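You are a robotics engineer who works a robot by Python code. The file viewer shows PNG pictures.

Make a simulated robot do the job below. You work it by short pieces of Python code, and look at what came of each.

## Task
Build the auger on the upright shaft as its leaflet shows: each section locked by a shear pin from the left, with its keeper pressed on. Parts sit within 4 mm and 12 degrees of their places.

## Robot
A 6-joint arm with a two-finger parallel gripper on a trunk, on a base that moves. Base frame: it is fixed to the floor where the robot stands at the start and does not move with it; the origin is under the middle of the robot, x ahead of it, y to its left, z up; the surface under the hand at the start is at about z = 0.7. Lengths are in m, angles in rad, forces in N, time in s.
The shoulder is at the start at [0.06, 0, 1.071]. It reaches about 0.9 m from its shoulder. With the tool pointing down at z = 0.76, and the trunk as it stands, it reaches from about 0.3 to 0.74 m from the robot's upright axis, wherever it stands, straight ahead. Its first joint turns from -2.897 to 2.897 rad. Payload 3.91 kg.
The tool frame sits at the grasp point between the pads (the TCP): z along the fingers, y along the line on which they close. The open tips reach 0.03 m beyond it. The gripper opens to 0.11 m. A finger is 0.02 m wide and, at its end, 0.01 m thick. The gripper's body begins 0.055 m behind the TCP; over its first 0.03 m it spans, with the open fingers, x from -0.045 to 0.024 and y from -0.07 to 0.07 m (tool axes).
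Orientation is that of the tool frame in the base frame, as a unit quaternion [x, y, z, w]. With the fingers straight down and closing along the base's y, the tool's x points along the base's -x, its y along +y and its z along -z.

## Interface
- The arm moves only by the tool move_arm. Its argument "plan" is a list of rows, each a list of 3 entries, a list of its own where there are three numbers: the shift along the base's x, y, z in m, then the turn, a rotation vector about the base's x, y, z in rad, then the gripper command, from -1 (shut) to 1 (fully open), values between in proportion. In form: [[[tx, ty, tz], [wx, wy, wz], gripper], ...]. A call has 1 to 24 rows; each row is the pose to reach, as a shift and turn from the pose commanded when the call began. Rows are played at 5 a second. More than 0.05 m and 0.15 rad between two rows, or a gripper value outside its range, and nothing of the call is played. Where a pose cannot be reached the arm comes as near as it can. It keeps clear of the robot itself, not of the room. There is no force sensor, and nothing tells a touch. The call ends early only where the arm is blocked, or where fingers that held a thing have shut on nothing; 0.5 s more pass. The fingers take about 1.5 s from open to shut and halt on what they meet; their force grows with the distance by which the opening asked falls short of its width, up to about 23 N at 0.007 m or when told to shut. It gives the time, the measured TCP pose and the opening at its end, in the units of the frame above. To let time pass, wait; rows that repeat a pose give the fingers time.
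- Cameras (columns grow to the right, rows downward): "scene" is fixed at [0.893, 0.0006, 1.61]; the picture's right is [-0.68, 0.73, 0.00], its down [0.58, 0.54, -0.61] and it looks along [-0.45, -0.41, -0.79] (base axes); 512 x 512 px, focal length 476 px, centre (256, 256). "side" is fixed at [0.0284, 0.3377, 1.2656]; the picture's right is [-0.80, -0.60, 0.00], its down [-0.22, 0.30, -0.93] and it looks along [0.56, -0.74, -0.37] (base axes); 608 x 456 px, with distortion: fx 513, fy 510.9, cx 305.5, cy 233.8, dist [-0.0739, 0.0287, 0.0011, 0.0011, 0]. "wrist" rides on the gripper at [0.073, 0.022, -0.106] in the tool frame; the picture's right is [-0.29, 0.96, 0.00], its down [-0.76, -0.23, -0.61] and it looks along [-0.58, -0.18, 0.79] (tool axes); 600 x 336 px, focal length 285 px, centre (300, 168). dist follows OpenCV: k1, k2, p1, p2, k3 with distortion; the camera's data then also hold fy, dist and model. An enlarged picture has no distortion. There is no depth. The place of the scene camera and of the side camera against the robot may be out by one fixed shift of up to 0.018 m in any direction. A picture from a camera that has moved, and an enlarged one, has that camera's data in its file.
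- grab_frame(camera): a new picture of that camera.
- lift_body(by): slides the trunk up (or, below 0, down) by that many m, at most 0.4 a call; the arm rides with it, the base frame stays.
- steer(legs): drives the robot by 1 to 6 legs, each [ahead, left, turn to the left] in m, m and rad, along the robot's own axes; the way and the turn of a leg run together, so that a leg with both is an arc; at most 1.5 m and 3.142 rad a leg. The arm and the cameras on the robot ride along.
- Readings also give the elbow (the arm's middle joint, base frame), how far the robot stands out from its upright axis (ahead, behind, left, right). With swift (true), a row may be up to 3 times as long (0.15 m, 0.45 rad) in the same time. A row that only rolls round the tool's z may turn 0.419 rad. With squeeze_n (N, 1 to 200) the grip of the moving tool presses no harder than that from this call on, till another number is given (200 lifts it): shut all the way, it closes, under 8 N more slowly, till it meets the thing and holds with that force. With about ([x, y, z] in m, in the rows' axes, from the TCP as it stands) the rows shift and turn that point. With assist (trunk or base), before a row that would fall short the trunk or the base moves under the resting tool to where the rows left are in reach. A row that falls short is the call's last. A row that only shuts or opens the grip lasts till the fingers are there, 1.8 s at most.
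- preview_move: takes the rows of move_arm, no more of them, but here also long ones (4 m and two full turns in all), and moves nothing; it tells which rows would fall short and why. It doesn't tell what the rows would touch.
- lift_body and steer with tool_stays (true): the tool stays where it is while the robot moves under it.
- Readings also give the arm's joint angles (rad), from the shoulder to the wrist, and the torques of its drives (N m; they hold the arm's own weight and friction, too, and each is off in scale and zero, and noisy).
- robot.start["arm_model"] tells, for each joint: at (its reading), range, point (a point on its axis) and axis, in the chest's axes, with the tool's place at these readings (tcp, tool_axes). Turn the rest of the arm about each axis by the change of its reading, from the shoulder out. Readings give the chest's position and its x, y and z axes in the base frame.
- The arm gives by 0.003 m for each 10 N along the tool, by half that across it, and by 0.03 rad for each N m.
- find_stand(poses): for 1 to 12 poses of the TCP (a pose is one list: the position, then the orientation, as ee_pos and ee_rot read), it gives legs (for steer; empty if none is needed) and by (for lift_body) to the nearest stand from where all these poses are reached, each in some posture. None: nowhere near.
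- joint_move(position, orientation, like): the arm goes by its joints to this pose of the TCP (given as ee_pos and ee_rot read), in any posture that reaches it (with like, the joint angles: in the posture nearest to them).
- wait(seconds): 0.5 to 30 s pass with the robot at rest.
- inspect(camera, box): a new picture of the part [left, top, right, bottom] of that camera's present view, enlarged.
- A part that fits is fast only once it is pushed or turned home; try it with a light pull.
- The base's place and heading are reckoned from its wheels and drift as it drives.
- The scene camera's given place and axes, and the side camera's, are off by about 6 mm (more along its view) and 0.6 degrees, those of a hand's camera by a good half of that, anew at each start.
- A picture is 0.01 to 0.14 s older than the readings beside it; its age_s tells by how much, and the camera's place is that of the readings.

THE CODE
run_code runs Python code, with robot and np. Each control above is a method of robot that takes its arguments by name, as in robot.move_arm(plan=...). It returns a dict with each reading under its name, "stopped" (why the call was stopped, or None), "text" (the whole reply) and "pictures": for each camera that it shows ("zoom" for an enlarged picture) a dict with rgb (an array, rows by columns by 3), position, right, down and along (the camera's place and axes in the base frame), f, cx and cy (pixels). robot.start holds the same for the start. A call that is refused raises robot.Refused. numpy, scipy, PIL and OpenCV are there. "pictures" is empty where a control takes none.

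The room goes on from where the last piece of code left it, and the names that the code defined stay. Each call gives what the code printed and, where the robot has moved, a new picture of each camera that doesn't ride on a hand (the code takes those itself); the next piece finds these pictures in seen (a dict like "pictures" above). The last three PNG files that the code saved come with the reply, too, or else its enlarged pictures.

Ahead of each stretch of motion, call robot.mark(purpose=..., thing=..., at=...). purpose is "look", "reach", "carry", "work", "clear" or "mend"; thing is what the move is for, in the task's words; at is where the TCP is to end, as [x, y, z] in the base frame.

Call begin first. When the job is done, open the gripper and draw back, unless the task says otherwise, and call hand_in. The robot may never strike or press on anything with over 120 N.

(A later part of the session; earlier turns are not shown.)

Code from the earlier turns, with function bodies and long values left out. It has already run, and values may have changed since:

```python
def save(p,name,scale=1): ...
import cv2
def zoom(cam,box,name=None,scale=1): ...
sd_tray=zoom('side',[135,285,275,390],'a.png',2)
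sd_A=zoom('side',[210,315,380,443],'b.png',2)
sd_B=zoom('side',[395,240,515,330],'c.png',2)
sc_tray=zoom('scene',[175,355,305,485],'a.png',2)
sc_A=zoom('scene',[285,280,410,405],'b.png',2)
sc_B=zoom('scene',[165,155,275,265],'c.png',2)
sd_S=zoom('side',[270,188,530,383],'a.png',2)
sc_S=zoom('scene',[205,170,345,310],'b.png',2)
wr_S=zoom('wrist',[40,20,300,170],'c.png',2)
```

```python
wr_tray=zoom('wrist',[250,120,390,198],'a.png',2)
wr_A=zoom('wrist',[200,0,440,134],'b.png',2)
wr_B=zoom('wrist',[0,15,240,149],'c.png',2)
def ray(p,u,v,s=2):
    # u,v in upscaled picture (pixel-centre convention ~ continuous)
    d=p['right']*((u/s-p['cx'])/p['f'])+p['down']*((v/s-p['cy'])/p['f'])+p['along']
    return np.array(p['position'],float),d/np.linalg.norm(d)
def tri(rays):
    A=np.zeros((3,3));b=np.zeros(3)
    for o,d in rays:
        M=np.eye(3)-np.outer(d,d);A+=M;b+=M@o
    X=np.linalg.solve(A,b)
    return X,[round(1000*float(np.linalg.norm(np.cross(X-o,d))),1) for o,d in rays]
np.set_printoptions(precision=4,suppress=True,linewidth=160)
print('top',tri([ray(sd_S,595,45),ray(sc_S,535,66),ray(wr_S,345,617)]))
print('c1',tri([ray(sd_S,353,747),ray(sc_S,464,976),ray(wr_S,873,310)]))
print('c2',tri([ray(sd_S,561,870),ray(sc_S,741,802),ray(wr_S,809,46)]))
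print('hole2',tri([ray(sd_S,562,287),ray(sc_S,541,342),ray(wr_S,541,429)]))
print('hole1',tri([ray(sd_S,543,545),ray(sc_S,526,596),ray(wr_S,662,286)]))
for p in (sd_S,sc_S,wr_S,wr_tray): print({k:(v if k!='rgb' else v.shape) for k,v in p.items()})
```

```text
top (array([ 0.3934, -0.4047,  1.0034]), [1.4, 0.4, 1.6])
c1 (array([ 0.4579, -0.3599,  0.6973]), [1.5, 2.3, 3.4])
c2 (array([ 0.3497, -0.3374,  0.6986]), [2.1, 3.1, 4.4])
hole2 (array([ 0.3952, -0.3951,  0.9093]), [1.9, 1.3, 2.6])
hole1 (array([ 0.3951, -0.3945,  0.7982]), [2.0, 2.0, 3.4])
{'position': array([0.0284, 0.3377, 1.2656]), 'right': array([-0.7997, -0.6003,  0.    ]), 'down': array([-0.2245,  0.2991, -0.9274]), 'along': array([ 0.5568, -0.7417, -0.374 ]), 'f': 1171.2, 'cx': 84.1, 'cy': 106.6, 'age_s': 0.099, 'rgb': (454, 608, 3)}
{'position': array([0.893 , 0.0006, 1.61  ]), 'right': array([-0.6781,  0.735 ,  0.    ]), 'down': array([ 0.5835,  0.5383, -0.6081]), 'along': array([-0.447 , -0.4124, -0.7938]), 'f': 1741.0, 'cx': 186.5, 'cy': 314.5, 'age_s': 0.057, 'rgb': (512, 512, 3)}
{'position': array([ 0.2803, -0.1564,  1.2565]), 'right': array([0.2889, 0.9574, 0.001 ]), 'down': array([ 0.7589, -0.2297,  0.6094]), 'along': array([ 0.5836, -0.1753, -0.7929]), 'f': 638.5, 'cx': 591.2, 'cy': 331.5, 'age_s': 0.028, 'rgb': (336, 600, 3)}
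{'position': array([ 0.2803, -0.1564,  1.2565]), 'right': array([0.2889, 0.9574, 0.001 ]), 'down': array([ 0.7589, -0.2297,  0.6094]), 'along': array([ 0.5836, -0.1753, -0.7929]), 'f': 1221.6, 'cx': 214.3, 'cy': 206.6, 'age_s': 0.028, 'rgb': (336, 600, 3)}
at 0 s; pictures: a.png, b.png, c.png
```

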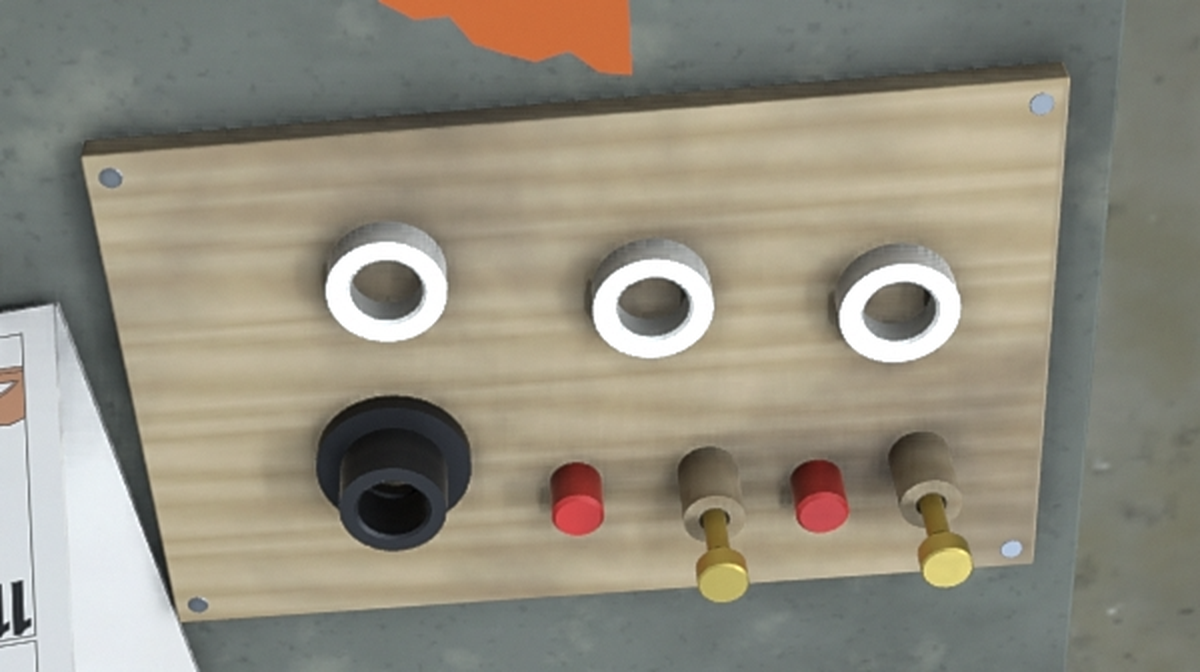

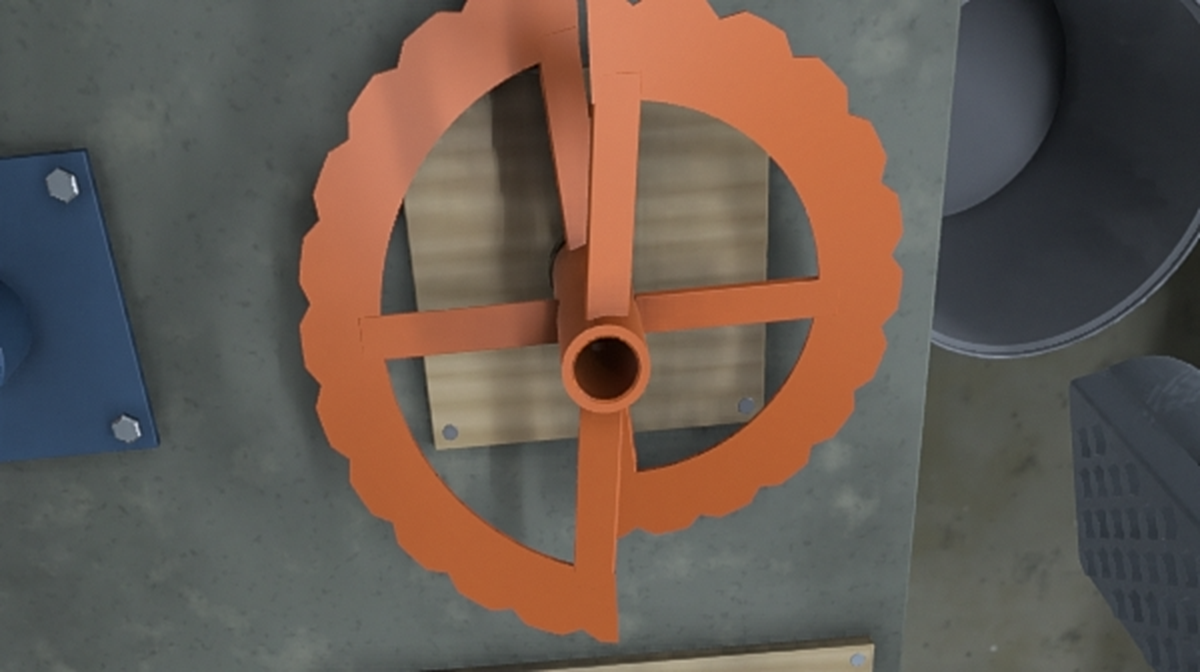

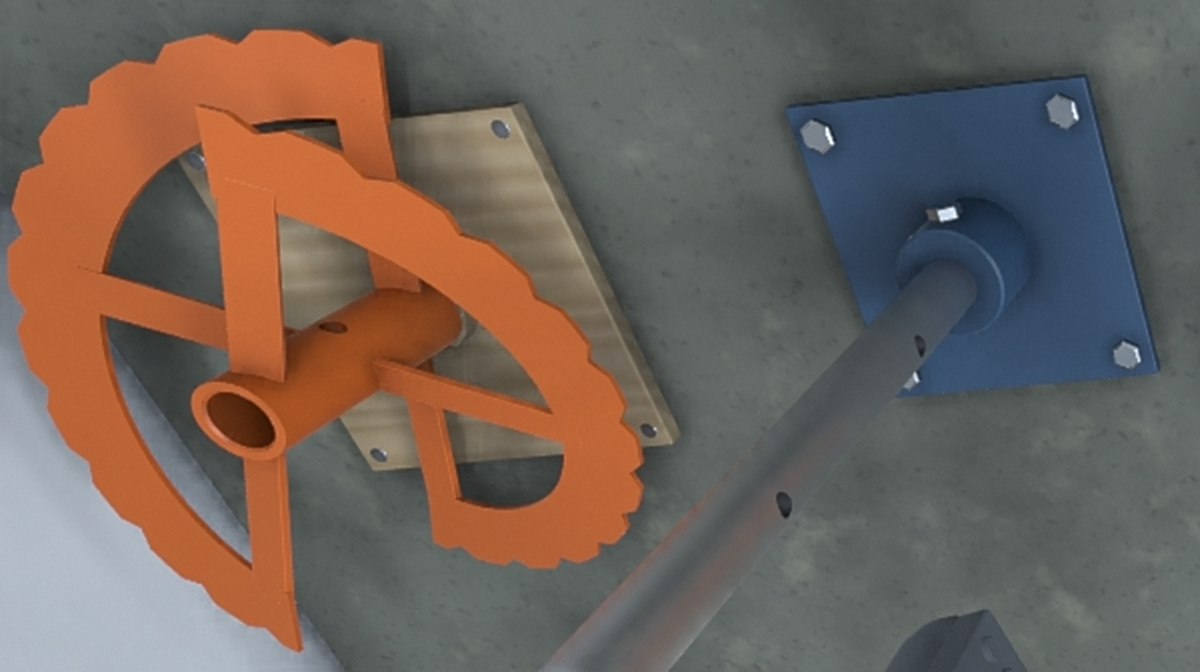

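```python
sd_G=zoom('side',[250,0,490,180],'a.png',2)
sc_G=zoom('scene',[352,45,512,205],'b.png',2)
wr_G=zoom('wrist',[100,50,560,308],'c.png',2)
```

```text
at 0 s; pictures: a.png, b.png, c.png
```

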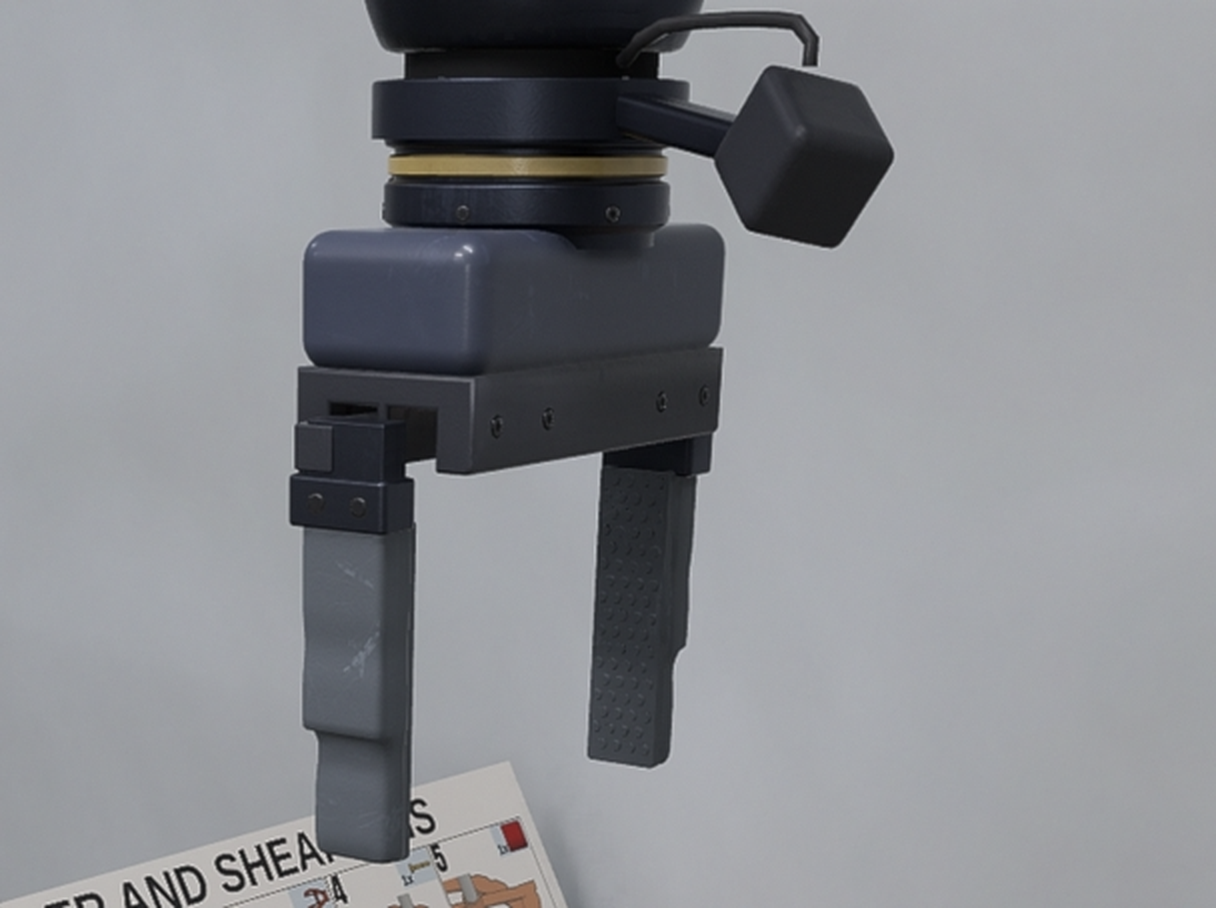

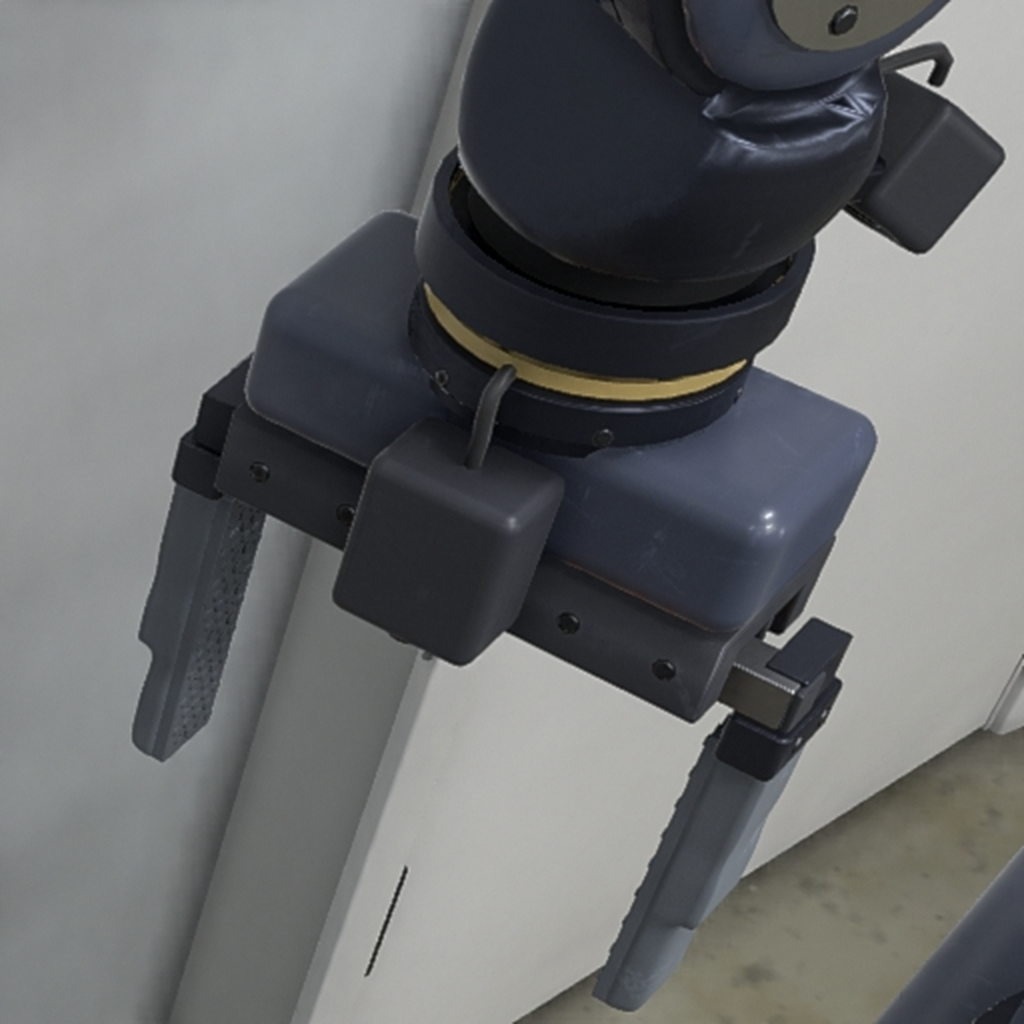

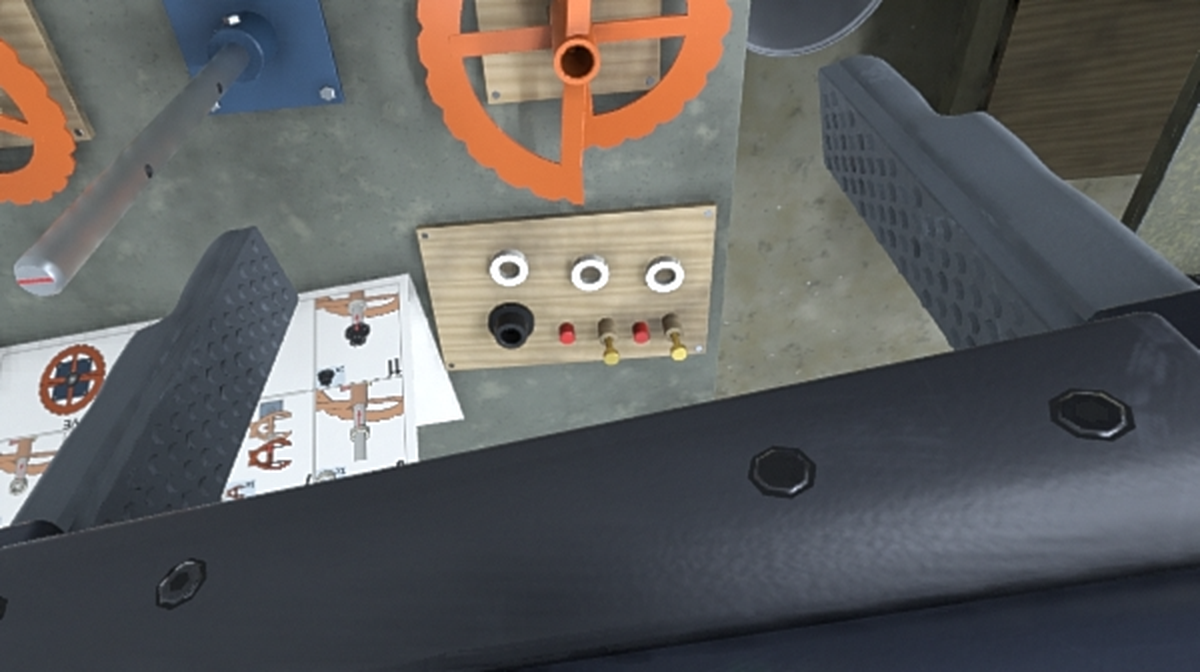

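```python
from scipy.spatial.transform import Rotation as Rot
from scipy.optimize import least_squares
r0=robot.grab_frame(camera='wrist'); print(r0.keys()); print(r0['text'])
P0=np.array(robot.start['ee_pos']); R0=Rot.from_quat(robot.start['ee_rot']).as_matrix()
print(robot.start['ee_pos'],robot.start['ee_rot'],robot.start['joint angles'])
def camR(p):
    M=np.stack([p['right'],p['down'],p['along']],1).astype(float)
    U,_,Vt=np.linalg.svd(M); return U@Vt
print(R0.T@(wr_G['position']-P0)); print((R0.T@camR(wr_G)).T)
def proj0(p,X,s=2):
    c=(np.atleast_2d(X)-p['position'])@camR(p)
    return s*np.stack([p['cx']+p['f']*c[:,0]/c[:,2],p['cy']+p['f']*c[:,1]/c[:,2]],1)
tips=np.array([[.01,.055,.03],[-.01,.055,.03],[.01,-.055,.03],[-.01,-.055,.03]])
for p in (sd_G,sc_G,wr_G): print(proj0(p,P0+tips@R0.T))
```

```text
dict_keys(['stopped', 'text', 'taken', 'pictures'])
taken
[0.355, -0.1802, 1.1529] [0.0, 1.0, -0.001, -0.001] [0.546, 0.129, 0.0, 1.59, 0.0, 1.422, -0.546]
[ 0.0749  0.0236 -0.1035]
[[-0.2889  0.9573 -0.0035]
 [-0.7577 -0.2309 -0.6104]
 [-0.5852 -0.1737  0.7921]]
[[394.0385 835.8671]
 [323.462  823.2201]
 [633.0152 751.2387]
 [567.077  741.5578]]
[[629.6386 943.744 ]
 [584.8219 991.1801]
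 [214.5139 720.8642]
 [167.3737 762.565 ]]
[[781.4209  94.9717]
 [789.7638 186.5642]
 [253.1169 240.5746]
 [297.0872 311.7373]]
at 0 s; pictures: none, as the robot has not moved
```

```python
class BA:
    def __init__(s): s.par={}; s.res=[]
    def add(s,n,x0,mu=None,sig=None):
        x0=np.atleast_1d(np.array(x0,float)); s.par[n]=dict(x=x0,mu=x0.copy() if mu is None else np.array(mu,float),sig=None if sig is None else np.ones(len(x0))*sig)
    def vals(s): return {n:p['x'] for n,p in s.par.items()}
    def solve(s,loss='soft_l1',free=None):
        names=[n for n in s.par if free is None or n in free]; idx={};k=0
        for n in names: idx[n]=slice(k,k+len(s.par[n]['x']));k=idx[n].stop
        V0=s.vals()
        def f(x):
            V=dict(V0); V.update({n:x[idx[n]] for n in names}); V['_c']={}
            r=[np.ravel(fn(V)) for _,fn in s.res]
            r+=[(V[n]-s.par[n]['mu'])/s.par[n]['sig'] for n in names if s.par[n]['sig'] is not None]
            return np.concatenate(r)
        o=least_squares(f,np.concatenate([s.par[n]['x'] for n in names]),loss=loss,f_scale=2.0,x_scale=1e-3,max_nfev=25)
        C=np.linalg.pinv(o.jac.T@o.jac)
        for n in names: s.par[n]['x']=o.x[idx[n]]; s.par[n]['sd']=np.sqrt(np.diag(C))[idx[n]]
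        return o.cost
def rv(w): return cv2.Rodrigues(np.array(w,float))[0]
def campose(V,cam,p):
    key=(cam,id(p)); c=V.get('_c',{})
    if key in c: return c[key]
    if 'R' not in p: p['R']=camR(p)
    d=V[cam]; out=(p['position']+p['R']@d[:3], p['R']@rv(d[3:])); c[key]=out
    return out
def projV(V,cam,p,X,s=2):
    o,R=campose(V,cam,p); c=(np.atleast_2d(X)-o)@R
    return s*np.stack([p['cx']+p['f']*c[:,0]/c[:,2],p['cy']+p['f']*c[:,1]/c[:,2]],1)
S,C,W='side','scene','wrist'
obs={
'top':[(S,sd_S,595,45),(C,sc_S,535,66),(W,wr_S,345,617)],
'b1':[(S,sd_S,386,735),(C,sc_S,469,933),(W,wr_S,846,296)],
'b2':[(S,sd_S,557,838),(C,sc_S,699,789),(W,wr_S,788,77)],
'b3':[(S,sd_S,701,746),(W,wr_S,569,99)],
'h2':[(S,sd_S,562,287),(C,sc_S,541,342),(W,wr_S,541,429)],
'h1':[(S,sd_S,543,545),(C,sc_S,526,596),(W,wr_S,662,286)],
'ring1':[(S,sd_tray,978,381),(C,sc_tray,496,201),(W,wr_tray,386,291)],
'ring2':[(S,sd_tray,688,474),(C,sc_tray,623,455),(W,wr_tray,653,308)],
'ring3':[(S,sd_tray,405,574),(C,sc_tray,765,705),(W,wr_tray,898,312)],
'k1':[(S,sd_tray,624,294),(C,sc_tray,335,529),(W,wr_tray,578,514)],
'k2':[(S,sd_tray,349,391),(C,sc_tray,483,791),(W,wr_tray,822,511)],
'p1':[(S,sd_tray,471,228),(C,sc_tray,423,616),(W,wr_tray,722,582)],
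'p2':[(S,sd_tray,227,322),(C,sc_tray,581,846),(W,wr_tray,946,566)],
'bush':[(S,sd_tray,837,213),(C,sc_tray,265,310),(W,wr_tray,392,508)],
'n1':[(S,sd_tray,56,484),(W,wr_tray,1011,549)],
'n2':[(S,sd_tray,384,807),(W,wr_tray,1042,104)],
'n3':[(S,sd_tray,938,131),(W,wr_tray,197,604)],
'Atop':[(S,sd_A,594,232),(C,sc_A,521,347),(W,wr_A,606,368)],
'At1':[(S,sd_A,324,71),(C,sc_A,186,594),(W,wr_A,619,642)],
'At2':[(S,sd_A,917,481),(C,sc_A,826,146)],
'Ab1':[(S,sd_A,335,362),(C,sc_A,155,751)],
'Ab2':[(S,sd_A,909,812),(C,sc_A,752,319)],
'Btop':[(S,sd_B,639,243),(C,sc_B,501,301),(W,wr_B,239,418)],
'Bt1':[(S,sd_B,390,85),(C,sc_B,106,375),(W,wr_B,299,651)],
'Bt2':[(C,sc_B,889,268),(W,wr_B,196,105)],
'Bb1':[(S,sd_B,358,418),(C,sc_B,148,598),(W,wr_B,434,543)],
'Bb2':[(C,sc_B,886,492),(W,wr_B,380,42)],
'Bn1':[(S,sd_B,192,685),(C,sc_B,461,820),(W,wr_B,648,431)],
'Bn2':[(S,sd_S,883,660),(C,sc_B,822,623),(W,wr_B,500,129)],
'Bn3':[(C,sc_B,228,552),(W,wr_B,378,455)],
}
ba=BA()
ba.add(S,np.zeros(6),sig=np.array([.01,.01,.012,.008,.008,.008]))
ba.add(C,np.zeros(6),sig=np.array([.01,.01,.012,.008,.008,.008]))
ba.add(W,np.zeros(6),sig=np.array([.003,.003,.005,.005,.005,.005]))
for n,L in obs.items():
    ba.add(n,tri([ray(p,u,v) for _,p,u,v in L])[0])
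    for cam,p,u,v in L:
        ba.res.append((n+cam,lambda V,n=n,cam=cam,p=p,u=u,v=v:(projV(V,cam,p,V[n])-[u,v])/1.0))
ba.add('fing',[.01,.056,.03],sig=np.array([.0005,.001,.0005]))
fobs=[(S,sd_G,(-1,-1),587,758),(S,sd_G,(1,-1),653,767),(S,sd_G,(1,1),408,857),(C,sc_G,(-1,-1),163,761),(C,sc_G,(1,-1),207,721),(C,sc_G,(-1,1),593,994),
(W,wr_G,(1,1),819,70),(W,wr_G,(-1,1),824,165),(W,wr_G,(1,-1),255,226),(W,wr_G,(-1,-1),298,295)]
for cam,p,sg,u,v in fobs:
    ba.res.append(('f'+cam,lambda V,sg=sg,cam=cam,p=p,u=u,v=v:(projV(V,cam,p,P0+R0@(V['fing']*[sg[0],sg[1],1]))-[u,v])/2.5))
print(ba.solve())
for n,p in ba.par.items(): print(n,p['x'],p['sd']*1000)
V=ba.vals()
print([(n,np.round(fn(V).ravel(),1).tolist()) for n,fn in ba.res if np.abs(fn(V)).max()>1.2])
```

```text
25.399774002597827
side [-0.0028 -0.0068 -0.0008 -0.0044 -0.0021 -0.0046] [1.8548 2.3628 6.0585 3.4597 2.8498 3.4114]
scene [-0.0022 -0.0014 -0.0018 -0.0009  0.0018  0.0032] [3.2828 2.9309 6.9511 3.5317 3.4164 3.0617]
wrist [-0.0026  0.0023  0.0053 -0.0049 -0.0039 -0.0033] [0.5634 0.7131 1.51   3.8237 3.0405 2.6905]
top [ 0.3965 -0.4029  1.008 ] [0.8853 2.2307 1.4851]
b1 [ 0.4505 -0.3685  0.706 ] [1.961  2.3077 4.3291]
b2 [ 0.3611 -0.3504  0.7062] [1.685  2.1494 4.3122]
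b3 [ 0.3429 -0.4394  0.7069] [1.776  2.9463 4.3828]
h2 [ 0.3985 -0.3943  0.9139] [1.1098 2.2236 2.303 ]
h1 [ 0.3985 -0.3947  0.8024] [1.4529 2.3641 3.377 ]
ring1 [ 0.6413 -0.2821  0.7146] [3.273  1.7975 4.3056]
ring2 [ 0.6671 -0.2148  0.7147] [3.4839 1.56   4.3085]
ring3 [ 0.6877 -0.1514  0.7146] [3.663  1.5797 4.3196]
k1 [ 0.7273 -0.2517  0.7206] [4.0142 1.7597 4.3412]
k2 [ 0.7462 -0.1849  0.7205] [4.1791 1.6431 4.3492]
p1 [ 0.734  -0.2141  0.7542] [4.0161 1.5796 4.0225]
p2 [ 0.7458 -0.1546  0.7542] [4.1212 1.5849 4.0281]
bush [ 0.7033 -0.2995  0.729 ] [3.7935 1.9502 4.2485]
n1 [ 0.7897 -0.1346  0.7048] [4.6399 1.833  4.5782]
n2 [ 0.6398 -0.1043  0.7053] [3.2906 1.6816 4.3714]
n3 [ 0.742  -0.3739  0.7047] [4.2549 2.6026 4.6079]
Atop [ 0.4427 -0.1757  0.814 ] [1.5144 0.9841 3.1614]
At1 [ 0.5416 -0.1956  0.8074] [2.236  1.1173 3.2871]
At2 [ 0.3437 -0.1552  0.8078] [1.2615 1.0142 3.2155]
Ab1 [ 0.5418 -0.1957  0.7224] [2.4416 1.3508 4.1182]
Ab2 [ 0.3433 -0.1562  0.7219] [1.5807 1.2572 4.0767]
Btop [ 0.3534 -0.6166  0.8148] [1.6516 4.4678 3.4769]
Bt1 [ 0.4349 -0.6772  0.8076] [1.9666 5.0734 3.6398]
Bt2 [ 0.2723 -0.5568  0.8076] [1.7659 3.9408 3.5737]
Bb1 [ 0.4346 -0.6776  0.7229] [2.1859 5.1698 4.4453]
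Bb2 [ 0.2723 -0.5569  0.7225] [2.0164 4.0634 4.4653]
Bn1 [ 0.4229 -0.5714  0.7057] [2.0353 4.1462 4.4827]
Bn2 [ 0.308  -0.5482  0.7057] [1.9205 3.9413 4.4948]
Bn3 [ 0.3997 -0.6865  0.7061] [2.1477 5.2935 4.6562]
fing [0.0097 0.0564 0.03  ] [0.2171 0.5652 0.4965]
[('Btopwrist', [0.3, 1.8]), ('Bb1side', [-2.0, 0.1]), ('Bb1wrist', [-1.3, -2.8]), ('Bb2scene', [0.8, 1.7]), ('Bb2wrist', [-2.2, 0.9])]
at 0 s; pictures: none, as the robot has not moved
```

```python
def rayV(cam,p,u,v,s=2):
    o,R=campose(ba.vals(),cam,p); d=R@np.array([(u/s-p['cx'])/p['f'],(v/s-p['cy'])/p['f'],1]); return o,d/np.linalg.norm(d)
def onz(cam,p,u,v,z,s=2):
    o,d=rayV(cam,p,u,v,s); return o+d*(z-o[2])/d[2]
TH=np.radians(-11.5); XT=np.array([np.cos(TH),np.sin(TH),0]); YT=np.array([-np.sin(TH),np.cos(TH),0]); Z=np.array([0,0,1.])
SH=np.array([.3966,-.4035,0])
def T(X): X=np.array(X)-SH; return np.array([X@XT,X@YT,X[2]])
sc0=robot.start['pictures']['scene']; sd0=robot.start['pictures']['side']
print('wall floor',T(onz(C,sc_S,833,596,0)),T(onz(C,sc_S,1024,480,0)),T(onz(C,sc0,378,218,0,1)),T(onz(C,sc0,392,236,0,1)),T(onz(C,sc0,500,160,0,1)))
print('table',T(onz(C,sc_B,633,122,.693)),T(onz(C,sc0,431,361,.693,1)),T(onz(C,sc0,14,274,.693,1)))
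print('robot',T([0,0,0]))
sc_L=zoom('scene',[0,180,240,420],'a.png',2); sd_L=zoom('side',[190,140,430,320],'b.png',2)
sc_F=zoom('scene',[280,60,512,292],'c.png',2)
for n in ['ring1','ring2','ring3','k1','k2','p1','p2','bush','Atop','Btop','Bn1','Bn2','Bn3']: print(n,T(ba.par[n]['x']))
```

```text
wall floor [-0.5493 -0.3649  0.    ] [-0.7002 -0.3647  0.    ] [-0.8921 -0.3539  0.    ] [-0.866  -0.2414 -0.    ] [-1.6686 -0.2734  0.    ]
table [-0.1367 -0.3669  0.693 ] [-0.1379  0.3612  0.693 ] [ 0.4886 -0.3684  0.693 ]
robot [-0.4691  0.3163  0.    ]
ring1 [0.2156 0.1678 0.7146]
ring2 [0.2274 0.2388 0.7147]
ring3 [0.235  0.3051 0.7146]
k1 [0.2938 0.2147 0.7206]
k2 [0.299  0.2839 0.7205]
p1 [0.2929 0.2529 0.7542]
p2 [0.2925 0.3135 0.7542]
bush [0.2798 0.163  0.729 ]
Atop [-0.0002  0.2324  0.814 ]
Btop [ 0.0001 -0.2174  0.8148]
Bn1 [ 0.0592 -0.1593  0.7057]
Bn2 [-0.058  -0.1594  0.7057]
Bn3 [ 0.0595 -0.2767  0.7061]
at 0 s; pictures: a.png, b.png, c.png
```

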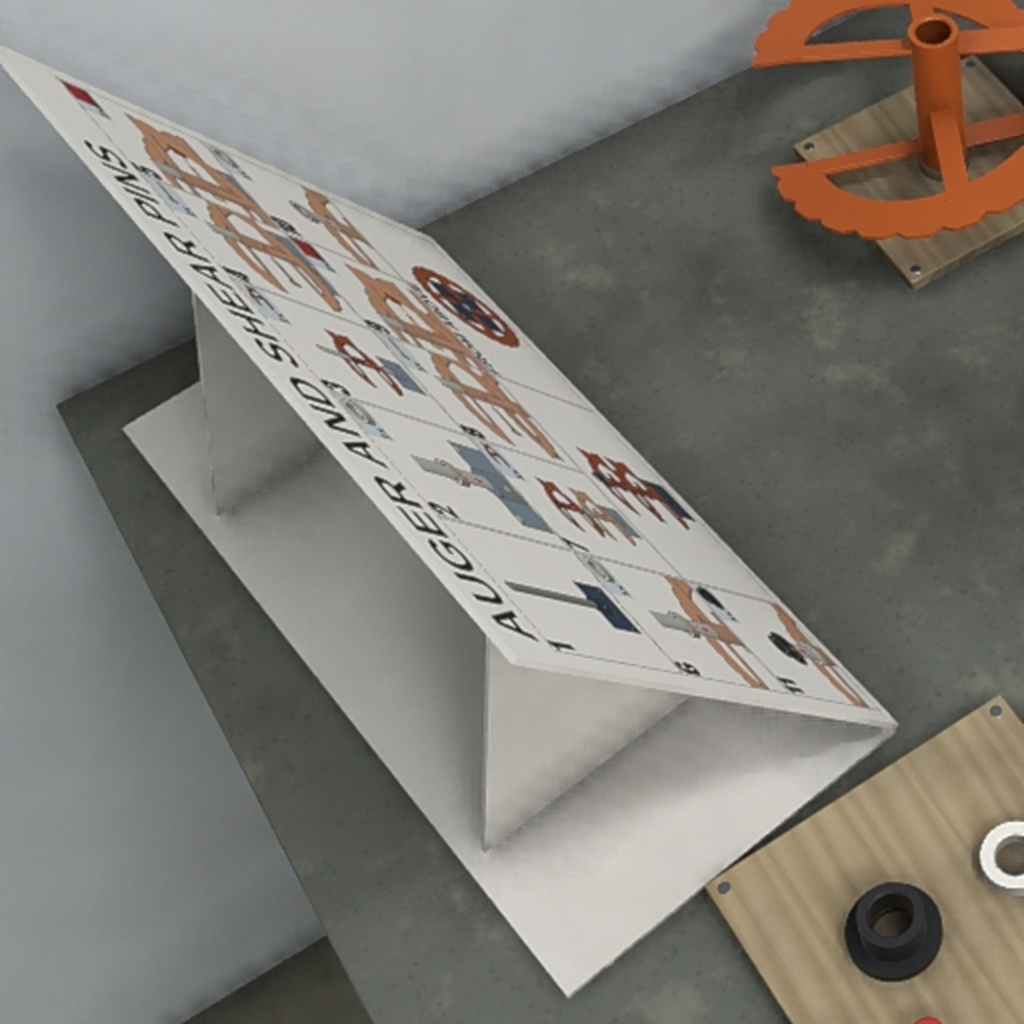

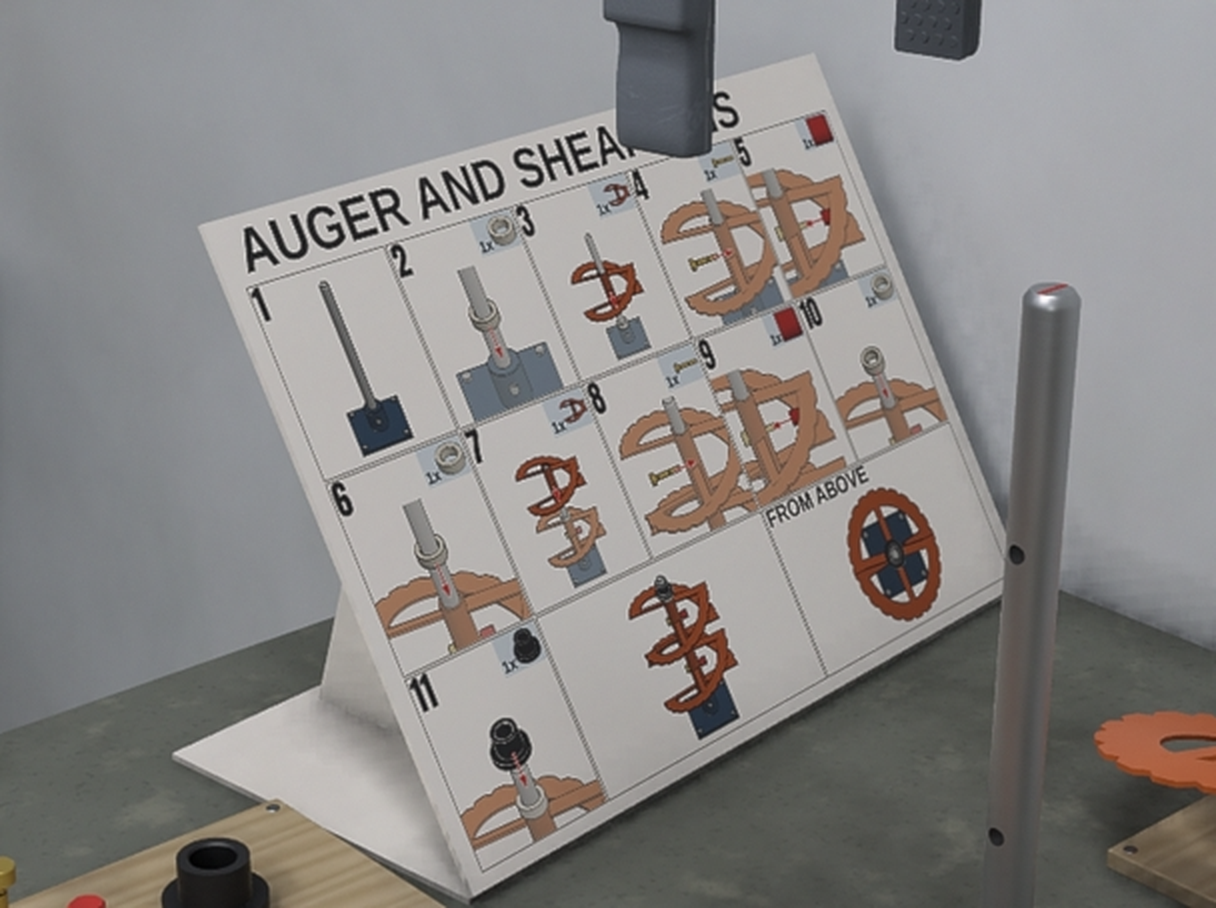

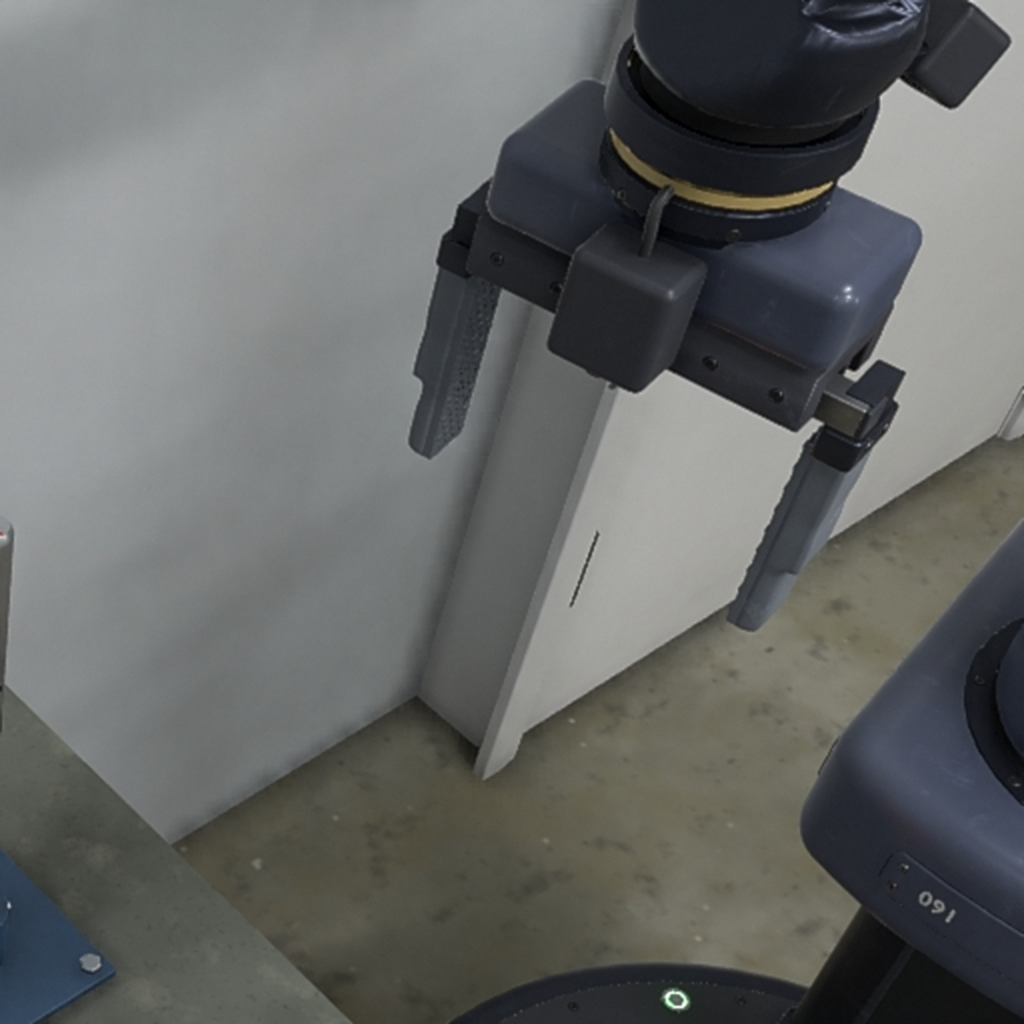

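```python
am=robot.start['arm_model']; QA=np.array(am['at']); AX=np.array(am['axis']); PT=np.array(am['point']); RNG=np.array(am['range'])
def fk(q,allp=False):
    R=np.eye(3); t=np.zeros(3); pts=[]
    for i in range(7):
        pts.append(R@PT[i]+t)
        if i==2: continue
        Ri=rv(AX[i]/np.linalg.norm(AX[i])*(q[i]-QA[i])); t=t+R@(PT[i]-Ri@PT[i]); R=R@Ri
    p=R@np.array(am['tcp'])+t; Rt=R@np.array(am['tool_axes']).T
    return (p,Rt,np.array(pts)) if allp else (p,Rt)
print(fk(np.zeros(7),True))
def tri2(L): 
    X,e=tri([rayV(*l) for l in L]); return X,e
def tool(X): return R0.T@(X-P0)
def onplane_tool(cam,p,u,v,ax,val):
    o,d=rayV(cam,p,u,v); o=tool(o); d=R0.T@d; return o+d*(val-o[ax])/d[ax]
print('leaflet',[T(tri2(L)[0]) for L in ([(S,sd_L,200,227),(C,sc_L,513,664)],[(S,sd_L,472,895),(C,sc_L,897,724)],[(S,sd_L,812,53),(C,sc_L,2,48)])])
print('rail corner +x+y top',tool(tri2([(S,sd_G,472,379),(C,sc_G,835,538)])[0]))
print('rail corner -x+y top',tool(tri2([(S,sd_G,297,367),(C,sc_G,728,640)])[0]))
print('rail bottom',onplane_tool(S,sd_G,472,474,0,.02),onplane_tool(S,sd_G,720,433,0,.02),onplane_tool(C,sc_G,692,722,0,-.02))
for uv in [(333,600),(463,666),(372,462),(512,525),(565,478)]: print('box',onplane_tool(C,sc_G,*uv,0,-.045),onplane_tool(C,sc_G,*uv,0,-.02))
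for uv in [(835,247),(895,152),(852,72),(770,65),(742,232),(812,20)]: print('cam',onplane_tool(S,sd_G,*uv,1,.022),onplane_tool(S,sd_G,*uv,1,.04))
print('cam corner',tri2([(S,sd_G,800,130),(C,sc_G,1004,155)])[1],tool(tri2([(S,sd_G,800,130),(C,sc_G,1004,155)])[0]),tool(tri2([(S,sd_G,742,232),(C,sc_G,922,254)])[0]))
for uv in [(302,728),(290,523),(290,476),(318,848)]: print('finger',onplane_tool(S,sd_G,*uv,0,-.01))
for uv in [(372,110),(689,100)]: print('ring',onplane_tool(S,sd_G,*uv,1,0))
```

```text
(array([ 0.0595, -0.0003,  0.9052]), array([[ 1.    ,  0.0001, -0.0001],
       [-0.0001,  1.    , -0.0001],
       [ 0.0001,  0.0001,  1.    ]]), array([[ 0.0598, -0.0001, -0.1655],
       [ 0.0598, -0.0001,  0.0002],
       [ 0.0598, -0.0002,  0.1094],
       [ 0.0297, -0.0002,  0.3642],
       [ 0.0596, -0.0002,  0.4718],
       [ 0.0596, -0.0002,  0.7002],
       [ 0.0595, -0.0002,  0.7702]]))
leaflet [array([0.3728, 0.0932, 0.9625]), array([0.2214, 0.0739, 0.7021]), array([ 0.4197, -0.3215,  0.9654])]
rail corner +x+y top [ 0.023   0.0557 -0.0751]
rail corner -x+y top [-0.0224  0.0557 -0.076 ]
rail bottom [ 0.02   0.05  -0.055] [ 0.02   -0.0626 -0.0545] [-0.02    0.055  -0.0545]
box [-0.045  -0.0141 -0.0619] [-0.02   -0.0239 -0.0417]
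box [-0.045   0.0157 -0.0619] [-0.02    0.0075 -0.0416]
box [-0.045  -0.0148 -0.0949] [-0.02   -0.0246 -0.0764]
box [-0.045   0.0154 -0.0958] [-0.02    0.0072 -0.0773]
box [-0.045   0.0218 -0.1097] [-0.02    0.0139 -0.0919]
cam [ 0.0874  0.022  -0.1016] [ 0.096   0.04   -0.1023]
cam [ 0.0986  0.022  -0.1194] [ 0.1068  0.04   -0.1194]
cam [ 0.0881  0.022  -0.134 ] [ 0.0966  0.04   -0.1334]
cam [ 0.0702  0.022  -0.1355] [ 0.0794  0.04   -0.1349]
cam [ 0.0663  0.022  -0.1041] [ 0.0757  0.04   -0.1047]
cam [ 0.0787  0.022  -0.1435] [ 0.0875  0.04   -0.1426]
cam corner [0.1, 0.1] [ 0.0869  0.0404 -0.1233] [ 0.0743  0.0367 -0.105 ]
finger [-0.01    0.0708  0.0005]
finger [-0.01    0.0753 -0.045 ]
finger [-0.01    0.0754 -0.0549]
finger [-0.01    0.0645  0.0294]
ring [-0.043   0.     -0.1283]
ring [ 0.0403  0.     -0.1297]
at 0 s; pictures: none, as the robot has not moved
```

```python
sc_T=zoom('scene',[262,262,512,512],'a.png',2); sd_T=zoom('side',[300,300,508,456],'b.png',2); sd_T2=zoom('side',[60,290,282,456],'c.png',2)
```

```text
at 0 s; pictures: a.png, b.png, c.png
```

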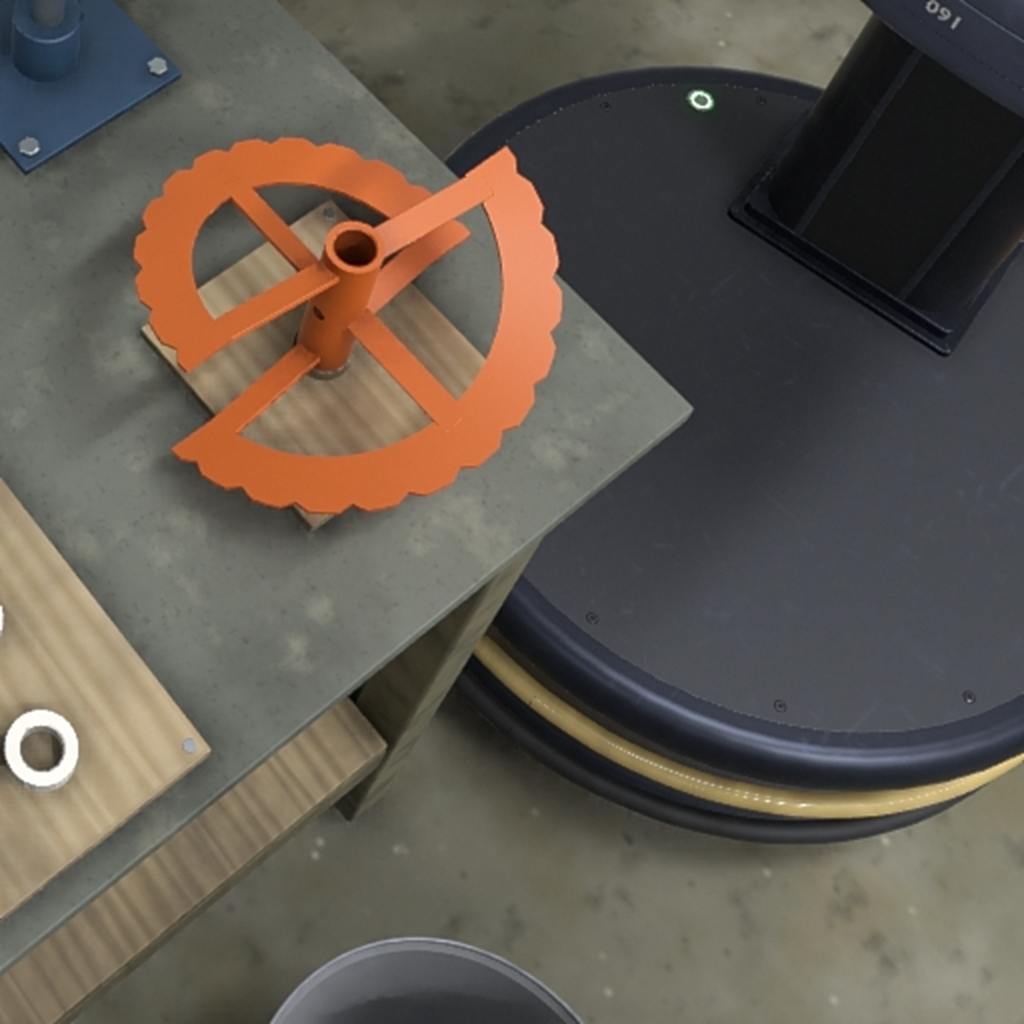

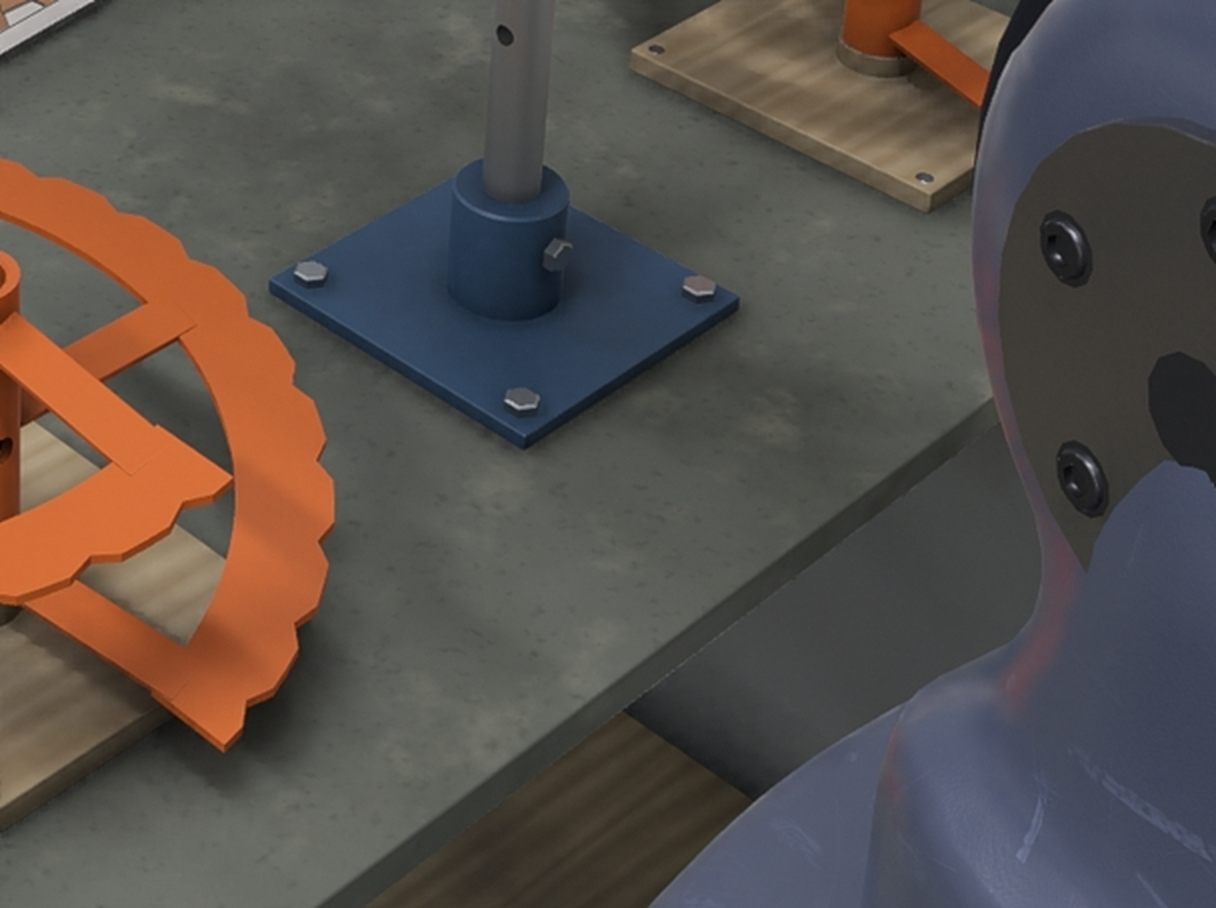

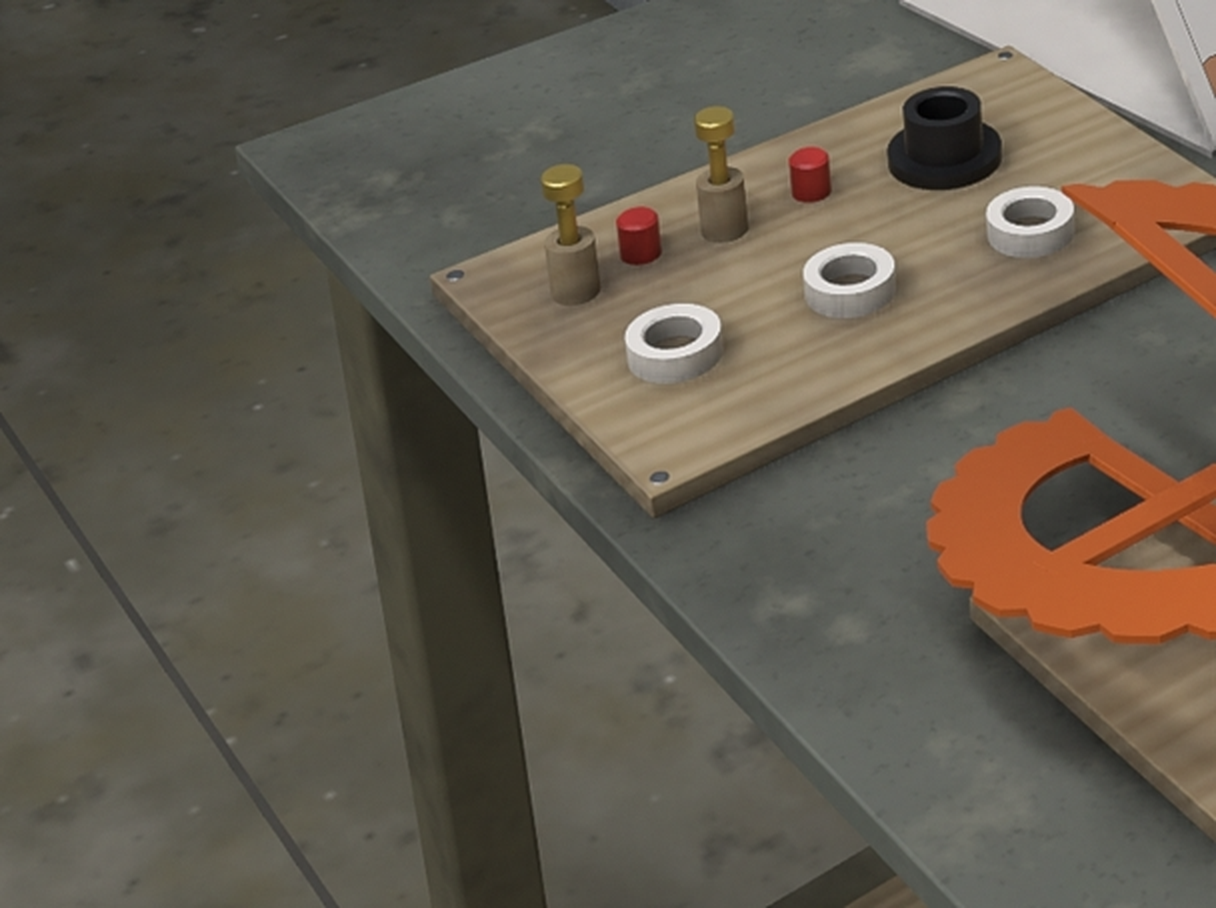

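```python
def onT(cam,p,u,v,ax,val,s=2):
    o,d=rayV(cam,p,u,v,s); o2=T(o); d2=T(o+d)-o2; return o2+d2*(val-o2[ax])/d2[ax]
foot=onT(C,sc_T,349,820,2,0); print('foot',foot,onT(C,sc_T,379,799,2,0))
print('leg edges',onT(C,sc_T,540,548,1,foot[1]),onT(C,sc_T,440,705,1,foot[1]))
sh=onT(C,sc_T,386,745,1,foot[1]); print('shelf',sh,onT(C,sc_T,50,1020,1,foot[1]),onT(C,sc_T,350,698,2,sh[2]))
print('shelf side',onT(S,sd_T,624,711,2,sh[2]),onT(S,sd_T,751,798,2,sh[2]))
for z in (.15,.2,.25,.3):
    print(z,[np.hypot(*onz(C,sc_T,u,v,z)[:2]).round(3) for u,v in [(592,618),(780,706),(969,696),(606,106),(761,101)]])
for uv in [(800,842),(800,812),(800,785)]: print([np.hypot(*onz(C,sc_T,*uv,z)[:2]).round(3) for z in (.03,.1,.15,.2)])
def W_(x,y,z): return SH+x*XT+y*YT+z*Z
def frame(zt,xt):
    zt=np.array(zt,float);zt/=np.linalg.norm(zt); xt=np.array(xt,float); xt=xt-zt*(xt@zt); xt/=np.linalg.norm(xt); return np.stack([xt,np.cross(zt,xt),zt],1)
def pose7(p,R): return [float(x) for x in list(p)+list(Rot.from_matrix(R).as_quat())]
ps=[pose7(W_(.299,.284,.737),frame(-Z,-XT)),pose7(W_(0,-.06,.802),frame(YT,Z)),pose7(W_(0,-.06,.914),frame(YT,Z))]
print(robot.find_stand(poses=ps)['text']); print(robot.find_stand(poses=ps[:1])['text']); print(robot.find_stand(poses=ps[1:])['text'])
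```

```text
foot [-0.064   0.3401  0.    ] [-0.0938  0.3424  0.    ]
leg edges [-0.1173  0.3401  0.487 ] [-0.1099  0.3401  0.201 ]
shelf [-0.0528  0.3401  0.2227] [0.2388 0.3401 0.2368] [-0.0544  0.302   0.2227]
shelf side [ 0.1506 -0.3179  0.2227] [ 0.074  -0.3177  0.2227]
0.15 [np.float64(0.206), np.float64(0.216), np.float64(0.243), np.float64(0.314), np.float64(0.332)]
0.2 [np.float64(0.23), np.float64(0.234), np.float64(0.245), np.float64(0.284), np.float64(0.294)]
0.25 [np.float64(0.253), np.float64(0.252), np.float64(0.251), np.float64(0.257), np.float64(0.256)]
0.3 [np.float64(0.277), np.float64(0.272), np.float64(0.26), np.float64(0.233), np.float64(0.219)]
[np.float64(0.282), np.float64(0.298), np.float64(0.31), np.float64(0.324)]
[np.float64(0.261), np.float64(0.277), np.float64(0.29), np.float64(0.305)]
[np.float64(0.242), np.float64(0.258), np.float64(0.272), np.float64(0.287)]
legs: None
by: None
legs: None
by: None
legs: [[-0.075, -0.3, 0.0]]
by: -0.1
at 0 s; pictures: scene, side
```

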